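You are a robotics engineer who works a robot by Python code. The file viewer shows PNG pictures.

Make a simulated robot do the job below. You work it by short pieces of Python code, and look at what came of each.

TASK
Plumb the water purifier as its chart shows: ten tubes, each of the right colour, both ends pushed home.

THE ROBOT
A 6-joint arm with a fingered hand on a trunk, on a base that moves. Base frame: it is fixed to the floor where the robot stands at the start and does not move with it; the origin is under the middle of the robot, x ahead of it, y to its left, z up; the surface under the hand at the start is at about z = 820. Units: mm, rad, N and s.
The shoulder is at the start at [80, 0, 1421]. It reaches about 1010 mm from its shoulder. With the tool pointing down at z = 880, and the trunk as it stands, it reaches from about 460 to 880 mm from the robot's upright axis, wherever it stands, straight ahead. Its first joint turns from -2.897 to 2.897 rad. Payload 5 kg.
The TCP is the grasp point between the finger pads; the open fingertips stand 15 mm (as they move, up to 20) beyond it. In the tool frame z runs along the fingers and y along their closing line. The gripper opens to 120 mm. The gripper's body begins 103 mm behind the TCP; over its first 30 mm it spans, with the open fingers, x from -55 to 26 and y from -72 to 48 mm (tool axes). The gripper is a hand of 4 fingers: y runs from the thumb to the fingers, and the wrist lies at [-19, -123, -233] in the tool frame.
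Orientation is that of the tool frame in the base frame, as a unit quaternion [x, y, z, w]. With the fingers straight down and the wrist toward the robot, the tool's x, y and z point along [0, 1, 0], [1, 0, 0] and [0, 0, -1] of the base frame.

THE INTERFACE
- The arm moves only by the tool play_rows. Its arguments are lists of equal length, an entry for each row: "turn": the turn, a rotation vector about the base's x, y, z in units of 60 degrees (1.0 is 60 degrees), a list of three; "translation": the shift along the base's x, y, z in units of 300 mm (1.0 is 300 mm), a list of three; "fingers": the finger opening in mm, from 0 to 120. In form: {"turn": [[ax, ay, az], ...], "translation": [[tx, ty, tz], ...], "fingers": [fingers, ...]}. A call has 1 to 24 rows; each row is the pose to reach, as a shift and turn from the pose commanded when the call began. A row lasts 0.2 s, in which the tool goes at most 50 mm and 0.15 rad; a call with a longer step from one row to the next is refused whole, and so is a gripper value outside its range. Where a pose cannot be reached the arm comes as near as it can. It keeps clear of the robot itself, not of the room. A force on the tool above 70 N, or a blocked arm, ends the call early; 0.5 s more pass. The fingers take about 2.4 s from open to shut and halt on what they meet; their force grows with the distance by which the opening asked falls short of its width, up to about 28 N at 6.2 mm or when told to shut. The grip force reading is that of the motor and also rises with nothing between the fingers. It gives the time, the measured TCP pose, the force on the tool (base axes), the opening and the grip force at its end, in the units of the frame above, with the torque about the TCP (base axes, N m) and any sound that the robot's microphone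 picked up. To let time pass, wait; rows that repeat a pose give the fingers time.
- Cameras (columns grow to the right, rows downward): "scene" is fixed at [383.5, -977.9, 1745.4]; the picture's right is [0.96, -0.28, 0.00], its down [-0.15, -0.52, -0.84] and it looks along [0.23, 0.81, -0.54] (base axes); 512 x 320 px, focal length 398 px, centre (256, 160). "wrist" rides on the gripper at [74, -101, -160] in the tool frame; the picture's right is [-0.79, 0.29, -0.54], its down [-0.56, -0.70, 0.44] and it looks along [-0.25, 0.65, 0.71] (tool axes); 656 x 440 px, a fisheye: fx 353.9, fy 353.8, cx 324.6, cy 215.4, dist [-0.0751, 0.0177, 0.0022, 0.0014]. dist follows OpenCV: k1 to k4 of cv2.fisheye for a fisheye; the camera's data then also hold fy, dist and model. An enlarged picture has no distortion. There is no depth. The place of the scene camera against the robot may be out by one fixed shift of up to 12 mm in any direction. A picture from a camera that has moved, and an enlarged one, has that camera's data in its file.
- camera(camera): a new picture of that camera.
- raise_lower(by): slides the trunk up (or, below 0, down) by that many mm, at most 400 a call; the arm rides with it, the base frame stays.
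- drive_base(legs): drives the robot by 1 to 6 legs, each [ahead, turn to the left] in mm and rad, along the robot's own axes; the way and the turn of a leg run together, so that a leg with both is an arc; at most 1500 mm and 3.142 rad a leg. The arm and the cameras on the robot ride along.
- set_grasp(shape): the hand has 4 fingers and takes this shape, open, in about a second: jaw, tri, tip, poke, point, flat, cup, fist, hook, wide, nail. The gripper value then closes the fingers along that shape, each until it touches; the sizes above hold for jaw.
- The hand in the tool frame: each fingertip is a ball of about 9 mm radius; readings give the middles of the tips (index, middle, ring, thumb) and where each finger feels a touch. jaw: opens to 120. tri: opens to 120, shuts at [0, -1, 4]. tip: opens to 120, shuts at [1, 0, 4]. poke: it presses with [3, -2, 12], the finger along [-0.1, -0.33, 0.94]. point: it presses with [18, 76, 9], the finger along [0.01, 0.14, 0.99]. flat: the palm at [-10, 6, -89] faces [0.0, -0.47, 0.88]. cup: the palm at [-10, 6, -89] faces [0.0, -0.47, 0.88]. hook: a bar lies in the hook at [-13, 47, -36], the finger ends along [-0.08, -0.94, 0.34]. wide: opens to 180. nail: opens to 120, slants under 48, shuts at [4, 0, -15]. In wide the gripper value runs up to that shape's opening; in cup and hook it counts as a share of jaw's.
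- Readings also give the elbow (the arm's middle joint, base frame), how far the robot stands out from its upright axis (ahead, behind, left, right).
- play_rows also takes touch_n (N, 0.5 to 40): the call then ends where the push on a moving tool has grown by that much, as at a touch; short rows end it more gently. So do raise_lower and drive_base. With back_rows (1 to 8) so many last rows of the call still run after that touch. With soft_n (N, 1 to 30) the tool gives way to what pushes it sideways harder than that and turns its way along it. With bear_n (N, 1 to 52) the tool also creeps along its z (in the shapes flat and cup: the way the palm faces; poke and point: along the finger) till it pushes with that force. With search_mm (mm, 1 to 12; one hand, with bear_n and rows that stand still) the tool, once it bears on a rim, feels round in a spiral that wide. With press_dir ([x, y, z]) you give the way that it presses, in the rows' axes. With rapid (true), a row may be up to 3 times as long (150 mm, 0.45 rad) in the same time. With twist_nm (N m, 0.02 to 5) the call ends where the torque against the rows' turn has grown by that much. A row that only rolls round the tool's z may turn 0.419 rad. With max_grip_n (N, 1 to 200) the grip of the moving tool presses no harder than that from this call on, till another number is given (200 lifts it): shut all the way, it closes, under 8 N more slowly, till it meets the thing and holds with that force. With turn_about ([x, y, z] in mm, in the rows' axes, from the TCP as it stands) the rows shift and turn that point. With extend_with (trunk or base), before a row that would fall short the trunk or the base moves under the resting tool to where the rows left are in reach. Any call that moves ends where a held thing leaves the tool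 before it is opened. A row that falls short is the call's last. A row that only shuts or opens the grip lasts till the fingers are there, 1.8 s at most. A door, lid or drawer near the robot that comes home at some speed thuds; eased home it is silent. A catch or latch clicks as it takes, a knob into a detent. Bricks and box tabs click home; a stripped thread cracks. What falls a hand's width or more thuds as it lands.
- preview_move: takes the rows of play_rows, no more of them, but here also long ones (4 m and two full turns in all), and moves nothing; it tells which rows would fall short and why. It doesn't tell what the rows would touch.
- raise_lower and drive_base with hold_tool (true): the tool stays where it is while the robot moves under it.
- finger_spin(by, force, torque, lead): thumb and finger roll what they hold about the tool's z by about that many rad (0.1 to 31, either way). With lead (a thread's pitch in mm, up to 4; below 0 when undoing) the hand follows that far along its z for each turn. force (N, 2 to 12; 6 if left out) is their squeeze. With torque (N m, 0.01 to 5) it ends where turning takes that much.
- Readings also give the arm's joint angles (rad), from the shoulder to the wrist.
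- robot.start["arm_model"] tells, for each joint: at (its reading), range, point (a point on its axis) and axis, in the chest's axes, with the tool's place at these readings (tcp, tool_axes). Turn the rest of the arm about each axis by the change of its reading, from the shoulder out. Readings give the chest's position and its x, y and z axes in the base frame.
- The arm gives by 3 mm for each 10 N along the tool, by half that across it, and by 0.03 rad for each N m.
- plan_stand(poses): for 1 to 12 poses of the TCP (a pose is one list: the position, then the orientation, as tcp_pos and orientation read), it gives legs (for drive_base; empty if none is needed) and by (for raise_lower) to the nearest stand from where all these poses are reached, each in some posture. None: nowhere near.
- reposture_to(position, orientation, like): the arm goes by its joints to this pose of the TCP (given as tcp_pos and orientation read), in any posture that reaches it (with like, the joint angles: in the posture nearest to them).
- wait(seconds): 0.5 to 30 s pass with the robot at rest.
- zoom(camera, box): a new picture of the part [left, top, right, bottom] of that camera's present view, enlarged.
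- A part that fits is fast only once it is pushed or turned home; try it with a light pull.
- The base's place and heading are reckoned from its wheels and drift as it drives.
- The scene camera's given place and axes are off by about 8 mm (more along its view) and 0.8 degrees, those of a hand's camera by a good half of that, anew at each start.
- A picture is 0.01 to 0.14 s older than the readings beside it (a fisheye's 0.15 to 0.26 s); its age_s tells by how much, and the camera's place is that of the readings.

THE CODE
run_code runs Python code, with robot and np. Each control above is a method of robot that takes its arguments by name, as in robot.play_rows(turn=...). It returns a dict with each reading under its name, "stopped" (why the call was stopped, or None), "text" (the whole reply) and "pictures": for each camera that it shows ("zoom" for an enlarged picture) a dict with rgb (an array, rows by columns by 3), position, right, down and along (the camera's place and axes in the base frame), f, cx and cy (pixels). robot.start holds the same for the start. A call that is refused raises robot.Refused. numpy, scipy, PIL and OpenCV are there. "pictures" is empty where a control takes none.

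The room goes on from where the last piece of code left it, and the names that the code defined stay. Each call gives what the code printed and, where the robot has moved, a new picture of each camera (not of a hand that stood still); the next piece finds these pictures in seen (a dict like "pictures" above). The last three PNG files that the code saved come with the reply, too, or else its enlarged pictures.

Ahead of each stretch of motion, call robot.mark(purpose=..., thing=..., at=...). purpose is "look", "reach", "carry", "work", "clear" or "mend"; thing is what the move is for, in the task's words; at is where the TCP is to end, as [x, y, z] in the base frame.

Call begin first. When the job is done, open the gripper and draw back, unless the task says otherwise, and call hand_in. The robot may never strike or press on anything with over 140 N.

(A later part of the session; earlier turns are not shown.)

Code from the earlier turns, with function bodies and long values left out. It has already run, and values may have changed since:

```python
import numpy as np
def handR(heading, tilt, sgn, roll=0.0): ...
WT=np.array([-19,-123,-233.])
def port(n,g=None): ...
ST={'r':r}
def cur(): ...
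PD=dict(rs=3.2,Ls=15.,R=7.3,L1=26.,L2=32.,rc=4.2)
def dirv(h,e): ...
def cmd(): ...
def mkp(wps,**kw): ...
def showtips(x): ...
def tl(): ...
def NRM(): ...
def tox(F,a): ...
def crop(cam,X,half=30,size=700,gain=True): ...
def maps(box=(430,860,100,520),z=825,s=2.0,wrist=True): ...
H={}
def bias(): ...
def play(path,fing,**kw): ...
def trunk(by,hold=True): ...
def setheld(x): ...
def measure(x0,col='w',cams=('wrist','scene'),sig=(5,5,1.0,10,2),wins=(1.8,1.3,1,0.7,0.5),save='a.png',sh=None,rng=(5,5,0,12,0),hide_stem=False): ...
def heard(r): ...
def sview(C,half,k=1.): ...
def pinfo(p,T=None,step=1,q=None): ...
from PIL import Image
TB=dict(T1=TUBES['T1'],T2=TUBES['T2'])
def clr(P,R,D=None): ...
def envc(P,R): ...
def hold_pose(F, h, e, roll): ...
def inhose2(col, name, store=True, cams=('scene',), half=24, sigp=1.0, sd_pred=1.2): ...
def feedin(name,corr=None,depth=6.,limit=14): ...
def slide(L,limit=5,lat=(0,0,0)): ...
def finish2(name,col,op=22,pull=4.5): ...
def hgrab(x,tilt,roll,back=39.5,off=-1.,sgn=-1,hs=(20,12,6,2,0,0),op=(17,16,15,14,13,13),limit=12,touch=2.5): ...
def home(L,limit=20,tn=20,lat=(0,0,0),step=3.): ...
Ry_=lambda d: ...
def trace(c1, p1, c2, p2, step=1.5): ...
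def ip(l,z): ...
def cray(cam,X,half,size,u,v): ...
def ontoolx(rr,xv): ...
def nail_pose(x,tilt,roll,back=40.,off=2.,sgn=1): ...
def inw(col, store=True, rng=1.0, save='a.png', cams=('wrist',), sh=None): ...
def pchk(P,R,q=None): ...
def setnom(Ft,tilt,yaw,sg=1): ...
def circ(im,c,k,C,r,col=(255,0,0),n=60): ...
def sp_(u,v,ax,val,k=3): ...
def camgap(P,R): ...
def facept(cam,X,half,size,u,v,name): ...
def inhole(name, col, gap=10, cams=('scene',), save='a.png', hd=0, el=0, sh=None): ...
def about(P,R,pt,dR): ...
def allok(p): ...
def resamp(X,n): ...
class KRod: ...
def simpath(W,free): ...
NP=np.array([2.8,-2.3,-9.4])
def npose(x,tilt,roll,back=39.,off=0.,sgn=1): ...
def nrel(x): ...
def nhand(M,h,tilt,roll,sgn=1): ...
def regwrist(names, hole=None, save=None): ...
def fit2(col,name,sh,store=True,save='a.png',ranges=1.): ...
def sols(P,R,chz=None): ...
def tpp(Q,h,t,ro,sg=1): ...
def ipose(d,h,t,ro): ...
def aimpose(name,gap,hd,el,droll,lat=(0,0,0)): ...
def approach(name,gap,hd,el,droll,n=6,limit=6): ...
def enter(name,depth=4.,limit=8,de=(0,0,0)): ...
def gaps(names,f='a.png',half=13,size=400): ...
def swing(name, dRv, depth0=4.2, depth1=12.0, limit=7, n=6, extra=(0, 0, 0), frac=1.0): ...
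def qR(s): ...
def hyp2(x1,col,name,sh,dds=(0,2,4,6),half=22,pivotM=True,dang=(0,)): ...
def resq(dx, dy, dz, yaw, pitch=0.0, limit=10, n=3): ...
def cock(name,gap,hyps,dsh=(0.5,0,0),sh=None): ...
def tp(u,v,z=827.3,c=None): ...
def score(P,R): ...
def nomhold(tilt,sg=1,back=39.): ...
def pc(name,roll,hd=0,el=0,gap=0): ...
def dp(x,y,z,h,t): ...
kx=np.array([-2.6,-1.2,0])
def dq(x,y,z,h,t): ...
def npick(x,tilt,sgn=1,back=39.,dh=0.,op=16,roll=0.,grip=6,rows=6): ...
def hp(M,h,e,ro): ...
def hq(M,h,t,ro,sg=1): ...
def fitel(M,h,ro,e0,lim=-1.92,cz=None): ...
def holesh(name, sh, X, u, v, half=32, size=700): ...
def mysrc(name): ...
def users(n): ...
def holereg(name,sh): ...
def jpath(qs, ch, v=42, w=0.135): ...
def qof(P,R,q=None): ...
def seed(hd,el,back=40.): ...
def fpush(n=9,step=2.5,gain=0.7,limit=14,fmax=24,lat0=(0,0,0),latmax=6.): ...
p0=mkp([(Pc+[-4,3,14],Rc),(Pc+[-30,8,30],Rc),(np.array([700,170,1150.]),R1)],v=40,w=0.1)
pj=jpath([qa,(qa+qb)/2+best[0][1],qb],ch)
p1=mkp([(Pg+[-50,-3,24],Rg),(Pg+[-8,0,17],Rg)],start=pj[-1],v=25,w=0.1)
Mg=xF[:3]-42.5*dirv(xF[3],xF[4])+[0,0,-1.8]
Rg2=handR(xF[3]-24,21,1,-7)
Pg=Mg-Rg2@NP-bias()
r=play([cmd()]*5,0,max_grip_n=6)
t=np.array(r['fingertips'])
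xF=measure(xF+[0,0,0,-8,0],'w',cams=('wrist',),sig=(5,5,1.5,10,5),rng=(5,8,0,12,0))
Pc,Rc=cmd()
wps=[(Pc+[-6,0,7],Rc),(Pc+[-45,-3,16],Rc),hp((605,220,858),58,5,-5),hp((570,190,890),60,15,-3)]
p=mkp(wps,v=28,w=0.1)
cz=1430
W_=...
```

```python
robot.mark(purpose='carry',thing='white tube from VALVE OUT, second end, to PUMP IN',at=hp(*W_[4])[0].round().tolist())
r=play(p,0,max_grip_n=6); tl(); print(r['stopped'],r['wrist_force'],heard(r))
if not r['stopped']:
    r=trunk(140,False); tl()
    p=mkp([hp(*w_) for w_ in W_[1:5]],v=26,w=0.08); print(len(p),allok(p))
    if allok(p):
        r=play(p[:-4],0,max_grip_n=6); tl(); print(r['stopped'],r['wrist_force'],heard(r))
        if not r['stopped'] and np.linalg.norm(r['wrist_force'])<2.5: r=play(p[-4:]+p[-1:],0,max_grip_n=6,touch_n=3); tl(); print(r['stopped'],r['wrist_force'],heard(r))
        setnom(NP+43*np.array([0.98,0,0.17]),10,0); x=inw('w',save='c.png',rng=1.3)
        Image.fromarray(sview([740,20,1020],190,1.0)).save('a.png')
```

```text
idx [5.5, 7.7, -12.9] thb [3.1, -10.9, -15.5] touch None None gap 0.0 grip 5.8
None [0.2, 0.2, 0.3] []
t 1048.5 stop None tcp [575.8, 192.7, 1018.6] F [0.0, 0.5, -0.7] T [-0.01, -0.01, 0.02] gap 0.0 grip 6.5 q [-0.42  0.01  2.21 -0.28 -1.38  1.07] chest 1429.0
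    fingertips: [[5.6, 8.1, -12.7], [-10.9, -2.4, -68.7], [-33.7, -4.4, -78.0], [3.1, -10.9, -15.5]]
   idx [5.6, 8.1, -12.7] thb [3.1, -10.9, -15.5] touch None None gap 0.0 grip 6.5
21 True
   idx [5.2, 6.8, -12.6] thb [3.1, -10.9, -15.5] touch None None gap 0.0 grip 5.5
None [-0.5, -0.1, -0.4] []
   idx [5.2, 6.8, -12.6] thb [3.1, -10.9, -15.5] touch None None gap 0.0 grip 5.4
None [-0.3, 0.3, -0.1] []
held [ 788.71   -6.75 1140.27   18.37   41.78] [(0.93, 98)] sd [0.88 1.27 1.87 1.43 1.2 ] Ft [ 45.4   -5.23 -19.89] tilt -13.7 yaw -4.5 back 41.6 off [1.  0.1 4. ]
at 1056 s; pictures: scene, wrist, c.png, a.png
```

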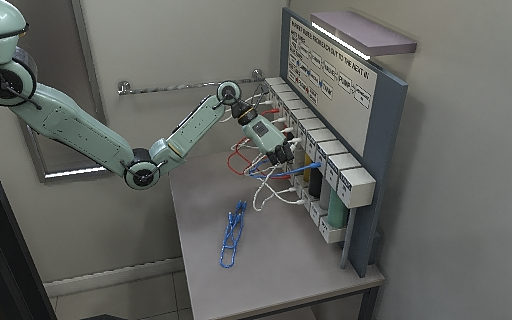

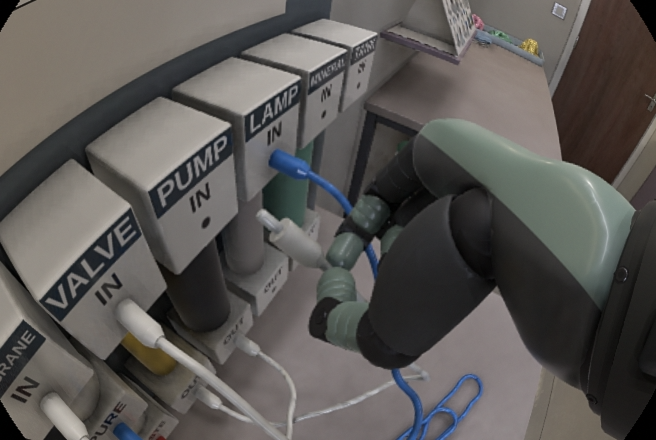

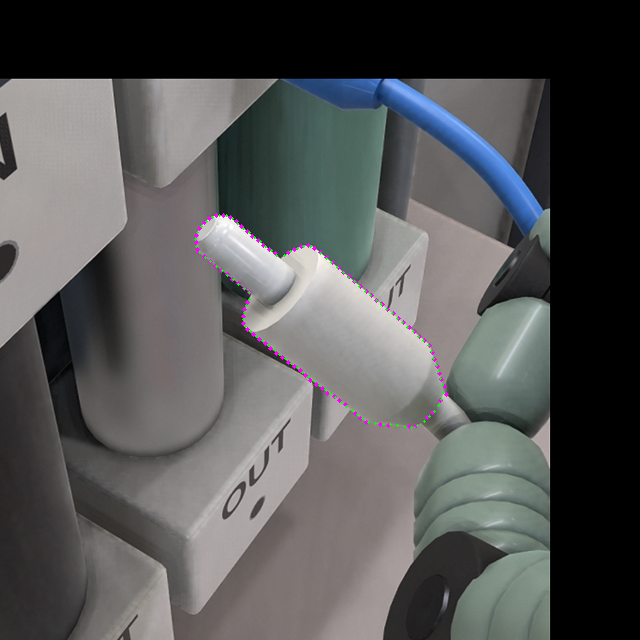

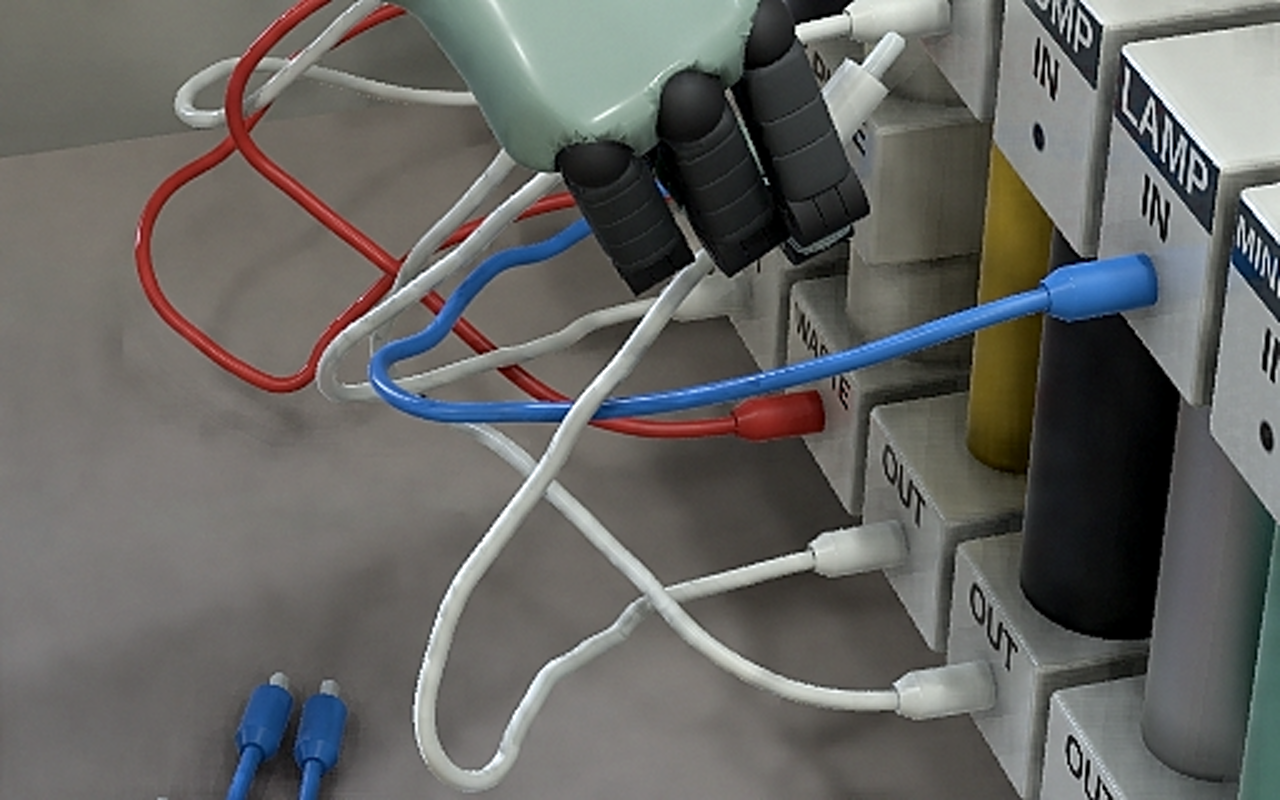

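```python
sh=regwrist(['t5','t7'],'t6'); print(sh); x=fit2('w','t6',sh,save='b.png')
P1,R1=aimpose('t6',-3,10,20,0); print(pchk(P1+H['b'],R1),'tilt-to-axis %.0f'%np.degrees(np.arcsin((R1.T@NRM())[2])))
approach('t6',7,10,20,0,n=8,limit=6)
sh=regwrist(['t5','t7'],'t6'); print(sh); x=inw('w',save=None); x=fit2('w','t6',sh)
```

```text
t5 (0.9, 94) [ 3.54 -0.15  1.59] [-0.19  1.89]
   t7 (0.9, 90) [ 3.43 -0.12  1.76] [1.01 2.42]
[ 3.4  -0.13  1.75]
fit [ 792.74   -7.89 1140.48   17.95   41.33] [(0.94, 99), (0.97, 67)] sd [0.04 0.04 0.05 0.28 0.22] sh [ 3.4  -0.13  1.75] tip-port [-45.13   1.05  39.49] tilt -13.2 yaw -4.2
[ 796.  -16. 1082.] tubes [291, 179, 326, 35, 219, 6, 109] env 34  [-0.15  0.9   1.11 -0.65 -1.86  1.41] D 676 tilt-to-axis 6
 path ok True cam 20.9 tubes [292, 178, 327, 37, 218, 3, 109]
   idx [5.2, 6.8, -12.6] thb [3.1, -10.9, -15.5] touch None None gap 0.0 grip 6.2
None [-0.2, -0.4, -0.8] []
   t5 (0.89, 81) [4.04 0.49 0.42] [-0.42  0.23]
   t7 (0.99, 78) [ 3.83 -0.35  1.41] [-0.01  1.61]
[3.87 0.71 2.2 ]
held [ 824.75   -8.57 1103.27   10.52   20.28] [(0.91, 99)] sd [0.09 1.47 2.13 1.08 1.36] Ft [ 45.67  -5.98 -20.75] tilt -13.6 yaw -4.9 back 42.1 off [ 0.8 -0.3  3.2]
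fit [ 828.52   -9.7  1102.73   10.09   19.72] [(0.92, 100), (0.93, 41)] sd [0.06 0.05 0.06 0.28 0.32] sh [3.87 0.71 2.2 ] tip-port [-6.41 -1.68 -2.72] tilt -13.1 yaw -4.5
at 1058 s; pictures: scene, wrist, b.png, a.png
```

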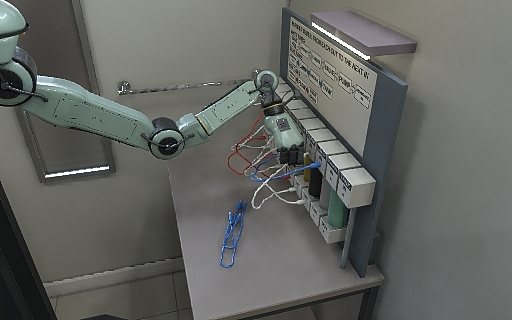

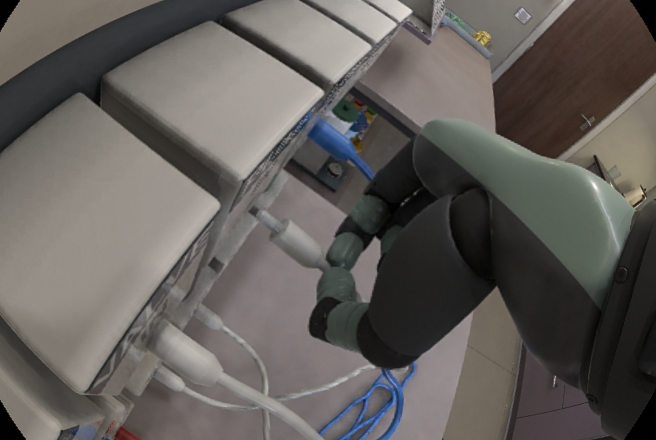

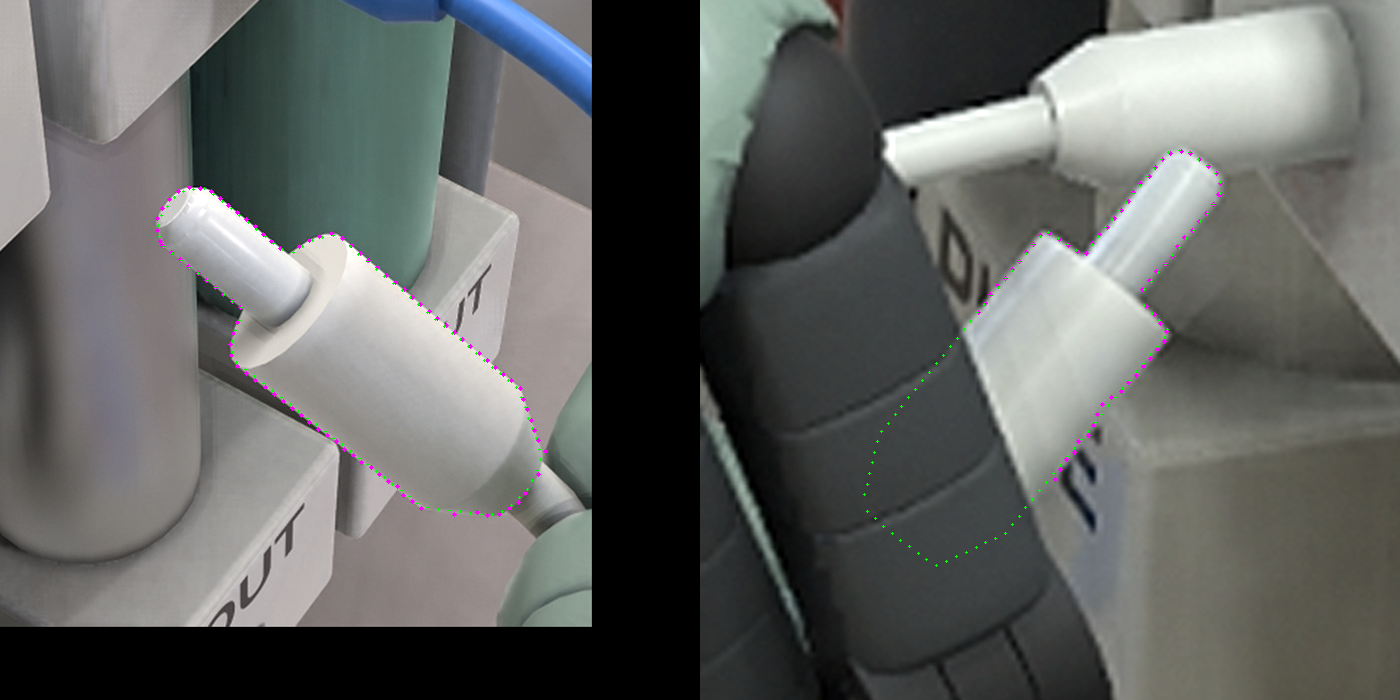

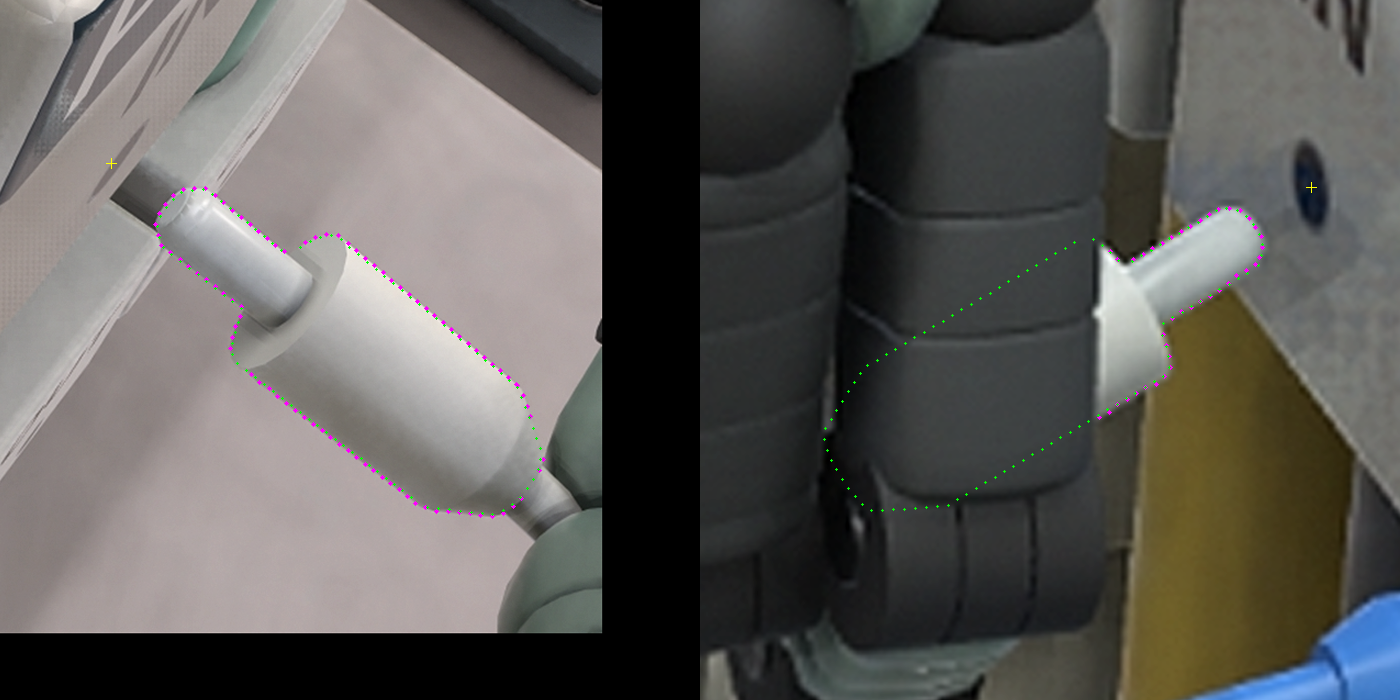

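```python
import inspect
print(cur(),cmd(),ST['r']['wrist_force'])
```

```text
(array([ 782.5,  -18.2, 1077.3]), array([[ 0.99,  0.1 ,  0.11],
       [ 0.1 , -0.99,  0.04],
       [ 0.11, -0.03, -0.99]])) (array([ 784.77,  -16.49, 1076.34]), array([[ 0.99,  0.1 ,  0.11],
       [ 0.1 , -0.99,  0.04],
       [ 0.11, -0.03, -0.99]])) [-0.2, -0.4, -0.8]
at 1058 s; pictures: none, as the robot has not moved
```

```python
robot.mark(purpose='work',thing='white tube end into PUMP IN',at=[805,-13,1090])
enter('t6',3.8,limit=7)
sh=cur()[0]*0+np.array([3.9,0.7,2.2])
x=fit2('w','t6',sh,store=False)
```

```text
idx [5.2, 6.8, -12.6] thb [3.1, -10.9, -15.5] touch None None gap 0.0 grip 7.0
None [-2.7, -0.2, -0.4] []
fit [ 838.35   -6.45 1105.03    9.48   20.4 ] [(0.8, 100), (0.67, 39)] sd [0.1  0.06 0.09 0.37 0.42] sh [3.9 0.7 2.2] tip-port [ 3.38  1.43 -0.27] tilt -13.8 yaw -3.9
at 1060 s; pictures: scene, wrist, a.png
```

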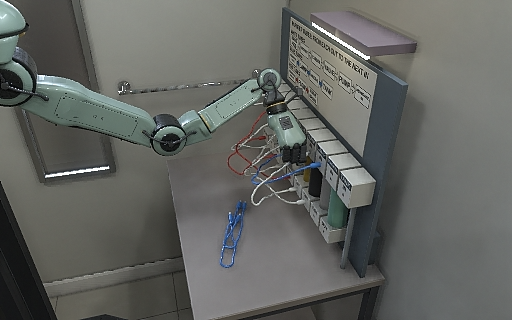

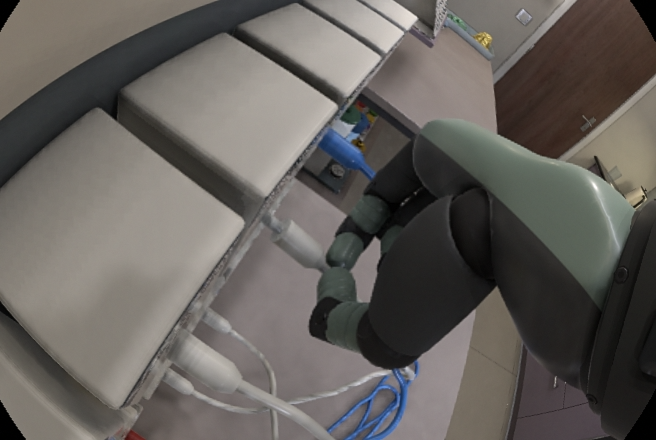

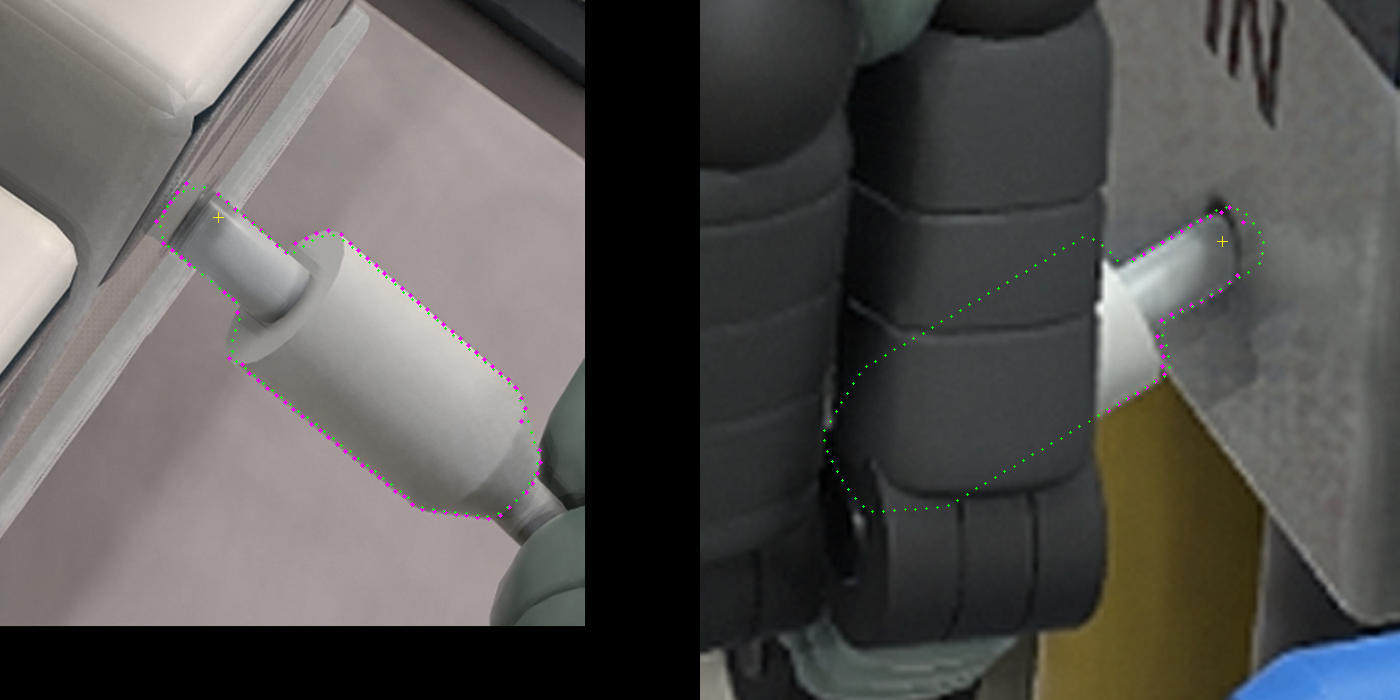

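```python
swing('t6',[0,-5,-5],3.8,9.5,n=9,frac=0.82)
x=inw('w',store=False,rng=1.6)
print(tox(x[:3]+sh,dirv(x[3],x[4])), x[:3]+sh+PD['Ls']*dirv(x[3],x[4])-port('t6'))
```

```text
ok True cam [np.float64(13.3), np.float64(14.2), np.float64(15.0), np.float64(15.8), np.float64(16.7), np.float64(17.5), np.float64(18.4), np.float64(18.2), np.float64(18.2)] shift [ 0.    7.7  15.76] 1.5304433191444717
   idx [4.0, 8.4, -12.9] thb [3.5, -10.7, -16.7] touch None None gap 0.0 grip 6.6
None [-2.4, -0.5, -1.6] []
held [ 835.08   -2.92 1114.18   13.35   16.3 ] [(0.74, 102)] sd [0.15 1.57 2.45 1.33 1.88] Ft [43.04 -3.56 -8.72] tilt -4.5 yaw -11.9 back 38.3 off [1.9 5.6 9.1]
[ 838.98   -2.22 1116.38   13.35   16.3 ] [ 4.14  6.58 10.15]
at 1061 s; pictures: scene, wrist, a.png
```

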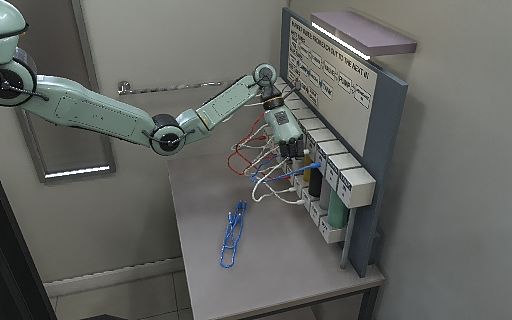

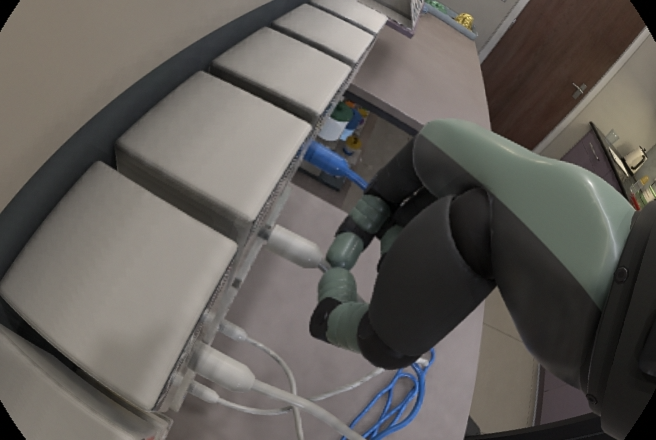

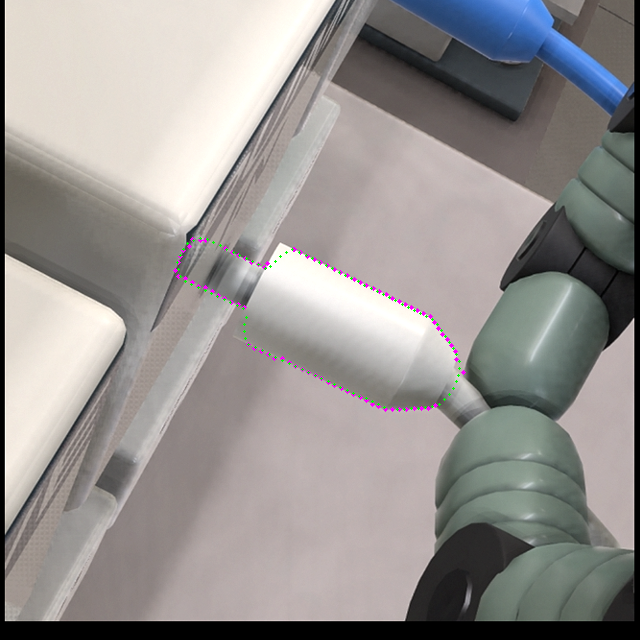

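```python
P,R=cur(); t=np.array(ST['r']['fingertips']); print('pinch-port',P+sh+R@t[[0,3]].mean(0)-port('t6'))
```

```text
pinch-port [-48.38   0.26   4.18]
at 1061 s; pictures: none, as the robot has not moved
```

```python
x=inhole('t6','w',gap=6,cams=('wrist','scene'),hd=-4,el=-3,sh=sh)
```

```text
in hole [ 841.28   -5.85 1110.57    1.08   -2.2 ] [(0.96, 78), (0.52, 77)] sd [0.07 0.08 0.08 0.37 0.46] gap 6.4
at 1061 s; pictures: a.png
```

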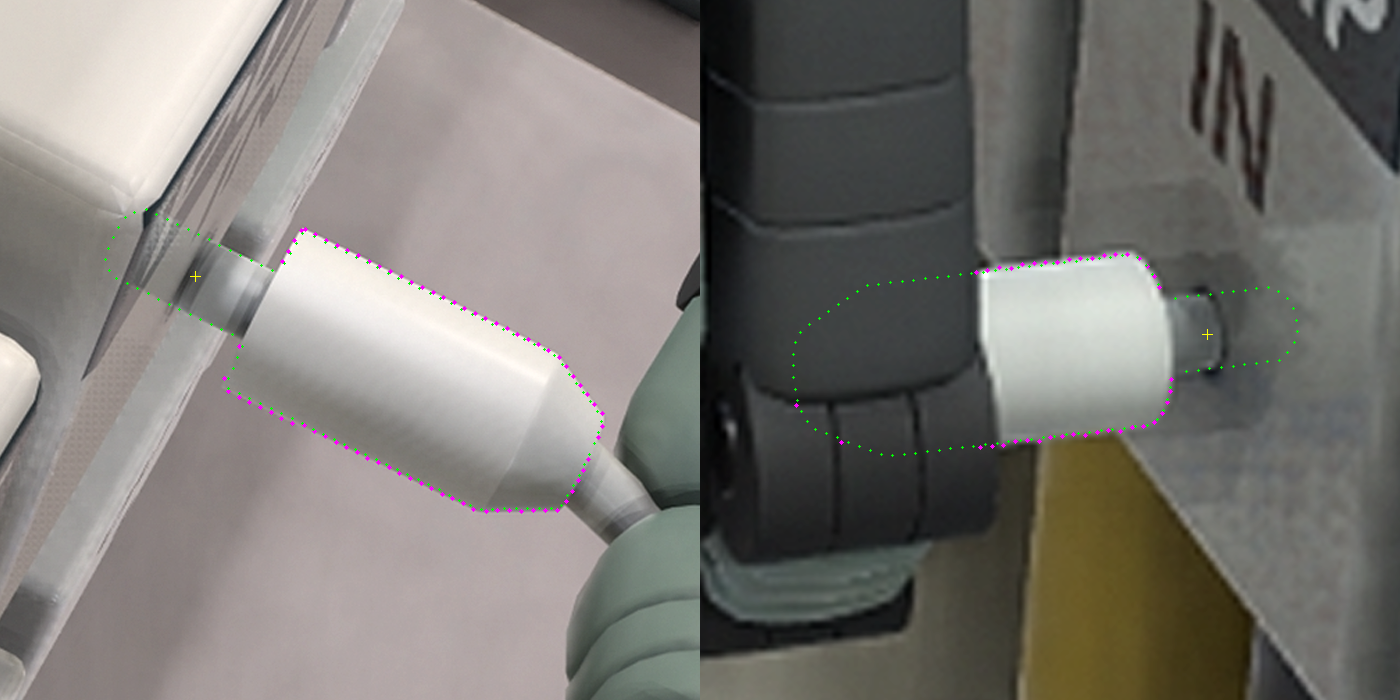

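```python
s=fpush(n=9,lat0=(0,-1.2,-1.0)); print(s); tl()
x=inhole('t6','w',gap=1,cams=('wrist',),hd=0,el=0,sh=sh)
```

```text
0 [ 2.2 -1.5 -1.8] [-5.1  0.5 -1.4] tips 19.5 [] 
  1 [ 2.4 -2.2 -3.7] [-6.7 -0.3 -1.6] tips 19.5 [] 
  2 [ 4.4 -0.9 -4.9] [-9.1  0.  -0.7] tips 19.5 [] 
  3 [ 6.7 -0.7 -6.5] [-10.3   0.5  -1.9] tips 19.5 [] 
  4 [ 8.1 -2.3 -5.7] [-14.1   0.3  -1.2] tips 19.5 [] 
  5 [10.6 -0.8 -3.1] [-14.2   1.3   1.5] tips 19.5 ['heard: snap'] 
True
   idx [4.0, 8.4, -12.9] thb [3.5, -10.7, -16.7] touch None None gap 0.0 grip 13.7
in hole [ 847.92   -6.22 1110.46    1.68    1.71] [(0.97, 77)] sd [0.14 0.22 0.33 1.05 1.59] gap -0.2
at 1065 s; pictures: scene, wrist, a.png
```

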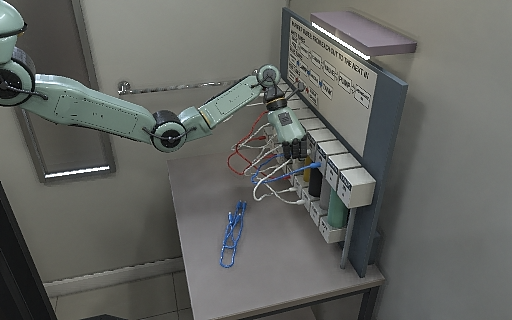

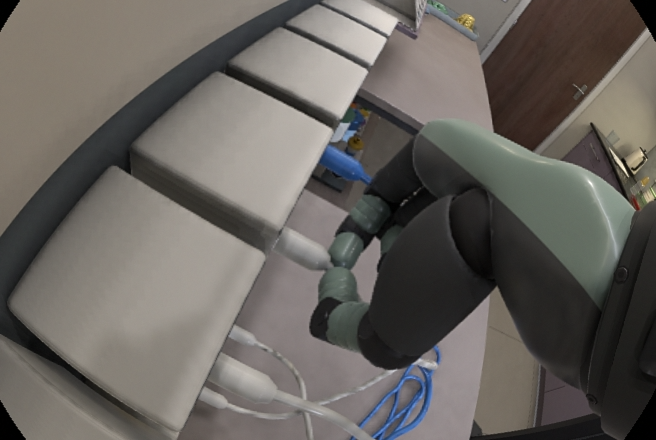

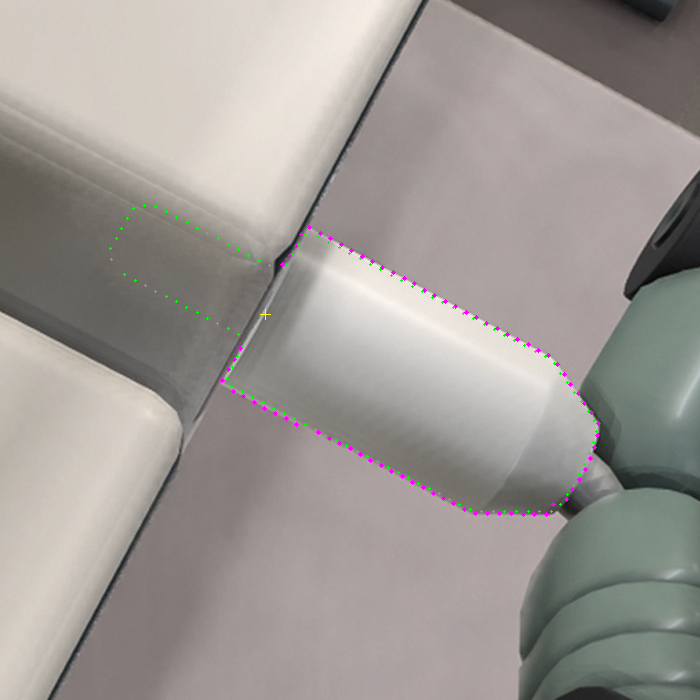

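```python
r=finish2('t6','w',op=22,pull=5)
x=inhole('t6','w',gap=0.5,cams=('wrist',),hd=0,el=0,sh=sh)
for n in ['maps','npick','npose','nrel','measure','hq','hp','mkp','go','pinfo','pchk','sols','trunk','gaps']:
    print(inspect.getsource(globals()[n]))
```

```text
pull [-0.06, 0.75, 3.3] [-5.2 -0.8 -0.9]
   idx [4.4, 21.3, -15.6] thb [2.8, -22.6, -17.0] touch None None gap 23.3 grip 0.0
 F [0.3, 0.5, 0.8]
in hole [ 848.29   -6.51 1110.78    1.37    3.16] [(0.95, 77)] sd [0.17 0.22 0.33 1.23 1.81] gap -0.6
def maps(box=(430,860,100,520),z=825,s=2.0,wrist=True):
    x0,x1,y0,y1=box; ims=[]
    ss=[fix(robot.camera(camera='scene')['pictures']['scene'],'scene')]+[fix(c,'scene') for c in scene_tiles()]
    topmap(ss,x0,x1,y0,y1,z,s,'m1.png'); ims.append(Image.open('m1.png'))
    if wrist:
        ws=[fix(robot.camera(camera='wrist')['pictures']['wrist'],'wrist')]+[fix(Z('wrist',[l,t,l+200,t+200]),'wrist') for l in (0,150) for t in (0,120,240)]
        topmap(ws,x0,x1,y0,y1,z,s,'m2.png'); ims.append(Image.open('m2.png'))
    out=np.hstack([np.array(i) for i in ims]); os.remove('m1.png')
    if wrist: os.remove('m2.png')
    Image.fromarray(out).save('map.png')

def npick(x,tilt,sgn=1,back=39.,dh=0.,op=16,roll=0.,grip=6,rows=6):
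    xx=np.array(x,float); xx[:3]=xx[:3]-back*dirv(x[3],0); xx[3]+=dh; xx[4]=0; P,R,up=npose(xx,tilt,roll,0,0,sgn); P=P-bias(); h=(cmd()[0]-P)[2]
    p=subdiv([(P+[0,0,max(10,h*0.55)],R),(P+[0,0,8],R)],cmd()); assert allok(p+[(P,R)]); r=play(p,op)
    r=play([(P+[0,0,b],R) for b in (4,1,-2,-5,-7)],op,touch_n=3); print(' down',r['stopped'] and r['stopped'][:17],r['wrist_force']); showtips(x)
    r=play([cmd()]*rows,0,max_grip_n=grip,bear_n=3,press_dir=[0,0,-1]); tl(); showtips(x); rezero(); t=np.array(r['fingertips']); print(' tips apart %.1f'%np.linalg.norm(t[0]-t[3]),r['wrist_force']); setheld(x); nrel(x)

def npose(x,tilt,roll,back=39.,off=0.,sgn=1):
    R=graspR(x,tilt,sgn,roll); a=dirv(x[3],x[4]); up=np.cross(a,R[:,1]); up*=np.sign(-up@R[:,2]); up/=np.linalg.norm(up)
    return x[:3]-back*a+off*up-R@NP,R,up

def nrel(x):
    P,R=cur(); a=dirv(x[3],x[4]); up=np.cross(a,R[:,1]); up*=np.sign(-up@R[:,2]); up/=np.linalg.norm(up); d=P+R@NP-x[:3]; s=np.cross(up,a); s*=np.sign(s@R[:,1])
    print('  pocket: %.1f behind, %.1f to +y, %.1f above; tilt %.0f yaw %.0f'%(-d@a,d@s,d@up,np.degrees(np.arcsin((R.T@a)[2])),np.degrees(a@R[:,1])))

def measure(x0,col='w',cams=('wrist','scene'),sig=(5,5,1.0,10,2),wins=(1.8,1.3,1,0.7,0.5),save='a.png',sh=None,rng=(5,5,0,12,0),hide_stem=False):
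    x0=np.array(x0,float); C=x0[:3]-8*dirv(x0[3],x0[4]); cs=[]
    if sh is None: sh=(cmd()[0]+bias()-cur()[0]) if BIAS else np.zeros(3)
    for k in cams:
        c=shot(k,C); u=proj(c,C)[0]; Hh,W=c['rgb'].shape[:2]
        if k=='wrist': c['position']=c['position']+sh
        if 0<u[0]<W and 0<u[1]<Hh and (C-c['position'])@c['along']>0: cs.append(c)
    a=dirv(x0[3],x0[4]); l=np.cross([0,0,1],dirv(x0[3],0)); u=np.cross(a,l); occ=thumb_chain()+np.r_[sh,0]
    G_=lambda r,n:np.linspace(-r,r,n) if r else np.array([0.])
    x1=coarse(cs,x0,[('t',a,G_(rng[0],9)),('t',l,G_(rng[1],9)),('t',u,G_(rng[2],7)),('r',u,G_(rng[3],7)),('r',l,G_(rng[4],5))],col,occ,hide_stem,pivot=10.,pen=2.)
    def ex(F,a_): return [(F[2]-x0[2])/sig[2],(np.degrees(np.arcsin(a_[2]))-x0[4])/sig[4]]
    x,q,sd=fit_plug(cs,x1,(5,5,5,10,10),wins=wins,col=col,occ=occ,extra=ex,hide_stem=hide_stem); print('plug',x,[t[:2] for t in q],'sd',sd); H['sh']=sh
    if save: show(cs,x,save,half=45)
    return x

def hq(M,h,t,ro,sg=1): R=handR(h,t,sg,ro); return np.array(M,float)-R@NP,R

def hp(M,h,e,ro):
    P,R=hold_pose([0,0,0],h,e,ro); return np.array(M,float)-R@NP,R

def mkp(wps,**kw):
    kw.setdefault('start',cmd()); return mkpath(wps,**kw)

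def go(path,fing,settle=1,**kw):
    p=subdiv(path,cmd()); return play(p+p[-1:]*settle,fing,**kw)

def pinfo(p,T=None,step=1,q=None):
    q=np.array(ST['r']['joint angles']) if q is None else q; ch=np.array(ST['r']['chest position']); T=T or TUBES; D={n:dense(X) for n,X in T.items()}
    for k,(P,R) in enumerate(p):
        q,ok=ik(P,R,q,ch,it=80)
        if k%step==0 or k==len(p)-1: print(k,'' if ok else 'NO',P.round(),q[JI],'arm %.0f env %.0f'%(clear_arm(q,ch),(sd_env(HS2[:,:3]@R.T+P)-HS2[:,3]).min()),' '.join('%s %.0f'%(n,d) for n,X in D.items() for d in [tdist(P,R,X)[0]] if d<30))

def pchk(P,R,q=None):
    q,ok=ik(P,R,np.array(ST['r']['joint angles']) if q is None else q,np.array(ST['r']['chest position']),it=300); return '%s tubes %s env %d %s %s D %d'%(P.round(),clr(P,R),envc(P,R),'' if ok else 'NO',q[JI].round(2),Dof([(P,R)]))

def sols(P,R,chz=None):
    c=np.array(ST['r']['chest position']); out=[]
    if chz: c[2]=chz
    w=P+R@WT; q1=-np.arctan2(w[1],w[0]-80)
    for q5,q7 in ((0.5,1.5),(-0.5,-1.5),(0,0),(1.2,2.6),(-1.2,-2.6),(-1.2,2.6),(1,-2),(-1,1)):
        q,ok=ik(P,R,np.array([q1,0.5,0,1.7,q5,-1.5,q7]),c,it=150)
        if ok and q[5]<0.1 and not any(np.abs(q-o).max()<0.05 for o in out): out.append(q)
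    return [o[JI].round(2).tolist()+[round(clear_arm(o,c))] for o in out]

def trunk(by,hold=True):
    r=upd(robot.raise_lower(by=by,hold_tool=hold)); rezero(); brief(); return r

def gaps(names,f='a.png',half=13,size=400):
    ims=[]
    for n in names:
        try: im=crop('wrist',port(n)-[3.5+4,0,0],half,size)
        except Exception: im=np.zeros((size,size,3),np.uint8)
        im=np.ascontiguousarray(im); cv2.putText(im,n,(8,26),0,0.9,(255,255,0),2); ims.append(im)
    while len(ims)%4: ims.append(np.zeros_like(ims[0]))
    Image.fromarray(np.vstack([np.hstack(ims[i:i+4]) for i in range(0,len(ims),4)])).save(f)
at 1067 s; pictures: scene, wrist, a.png
```

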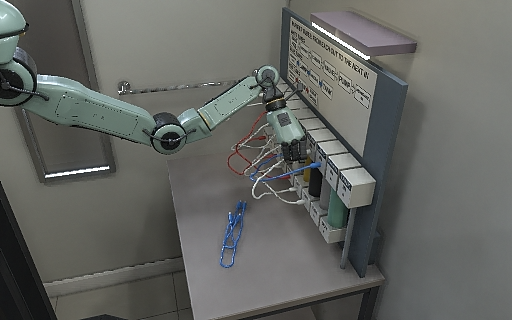

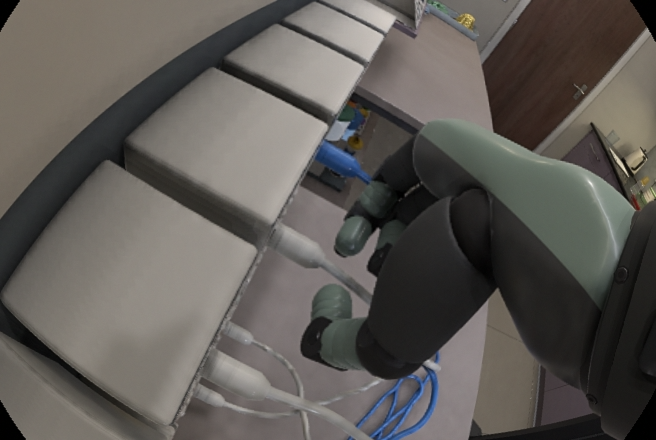

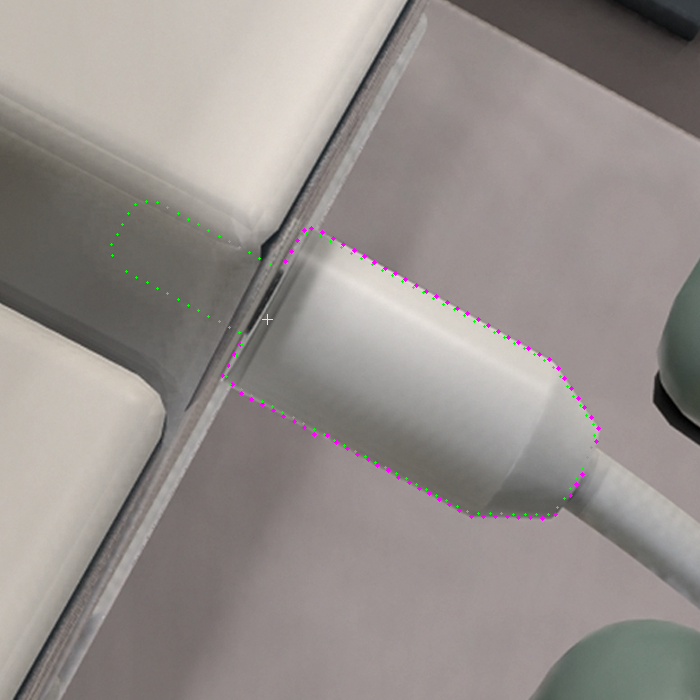

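```python
gaps(['t5','t6','t7','b5','b6','m4','b4','t4'],'b.png')
maps((430,860,-310,260),825,1.6,wrist=False)
print(ST['r']['joint angles'],ST['r']['chest position'],cur()[0]); print({k:np.round(v).astype(int).tolist() for k,v in TB.items() if k in('T4','T5','T6')})
```

```text
[-0.162, 0.888, 0.0, 1.143, -0.672, -1.861, 1.527] [-0.1, 0.3, 1428.6] [ 802.2   -8.6 1092.4]
{'T6': [[847, -83, 1110], [817, -83, 1110], [774, -78, 1099], [740, -62, 1086], [709, -37, 1072], [683, -12, 1063], [667, 25, 1050], [668, 58, 1040], [680, 78, 1030], [702, 92, 1022], [729, 118, 1015], [772, 145, 1003], [817, 148, 1010], [847, 148, 1010]], 'T5': [[847, -6, 910], [817, -6, 911], [789, -4, 919], [759, 13, 932], [740, 46, 945], [733, 74, 947], [720, 110, 949], [707, 135, 950], [694, 145, 965], [698, 134, 997], [711, 128, 1021], [727, 130, 1041], [741, 138, 1055], [757, 141, 1073], [777, 147, 1088], [795, 148, 1099], [817, 148, 1109], [847, 148, 1110]]}
at 1067 s; pictures: b.png, map.png
```

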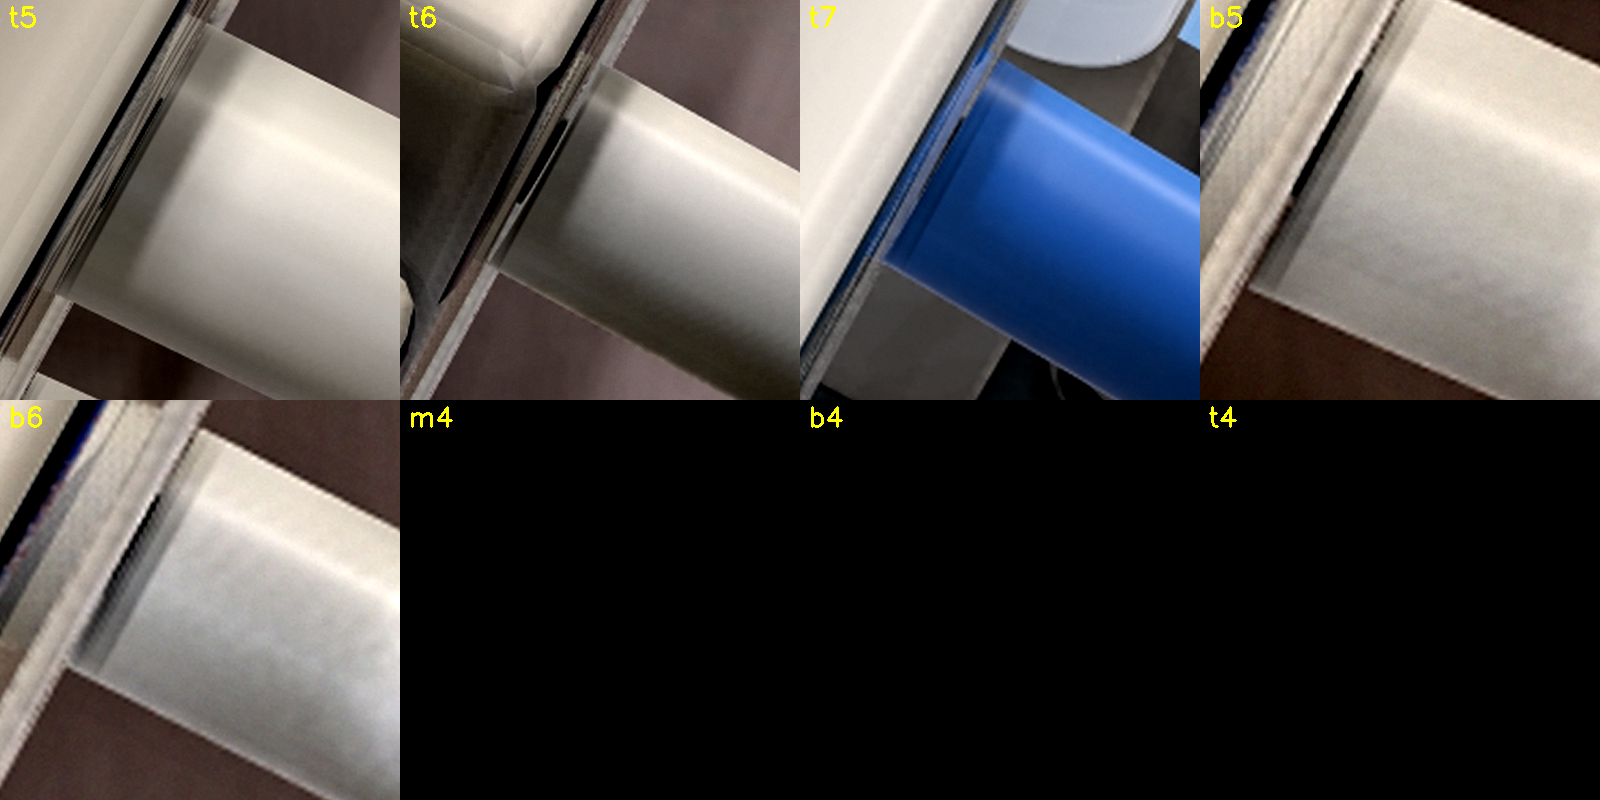

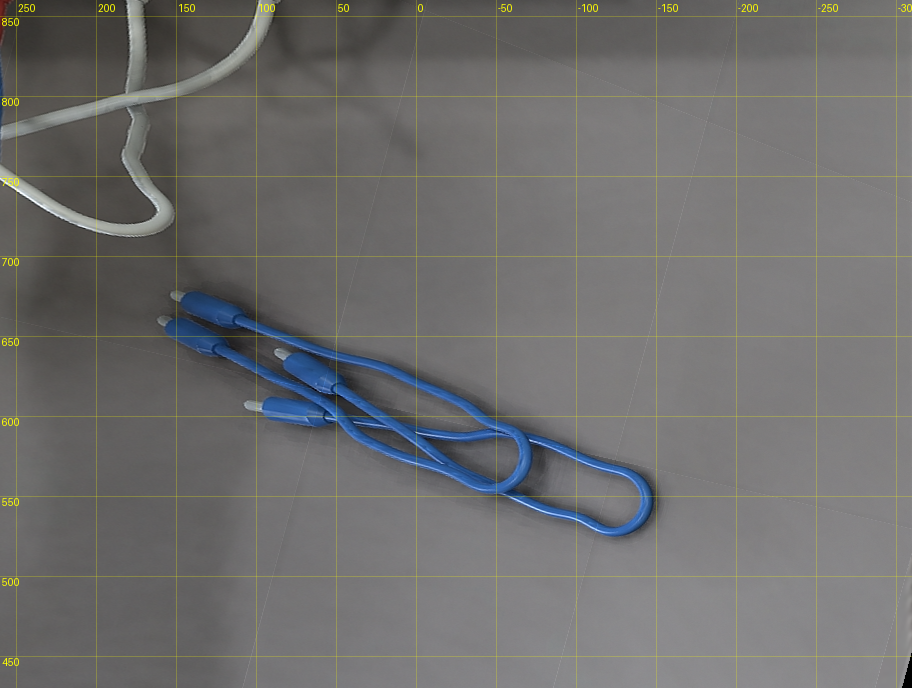

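```python
a=crop('scene',np.array([630,90,825.]),75,800); b=crop('scene',np.array([575,-40,825.]),75,800)
Image.fromarray(np.hstack([a,b])).save('a.png')
a=crop('scene',np.array([740,0,1000.]),170,800); b=crop('wrist',np.array([690,30,900.]),130,800)
Image.fromarray(np.hstack([a,b])).save('b.png')
```

```text
at 1067 s; pictures: a.png, b.png
```

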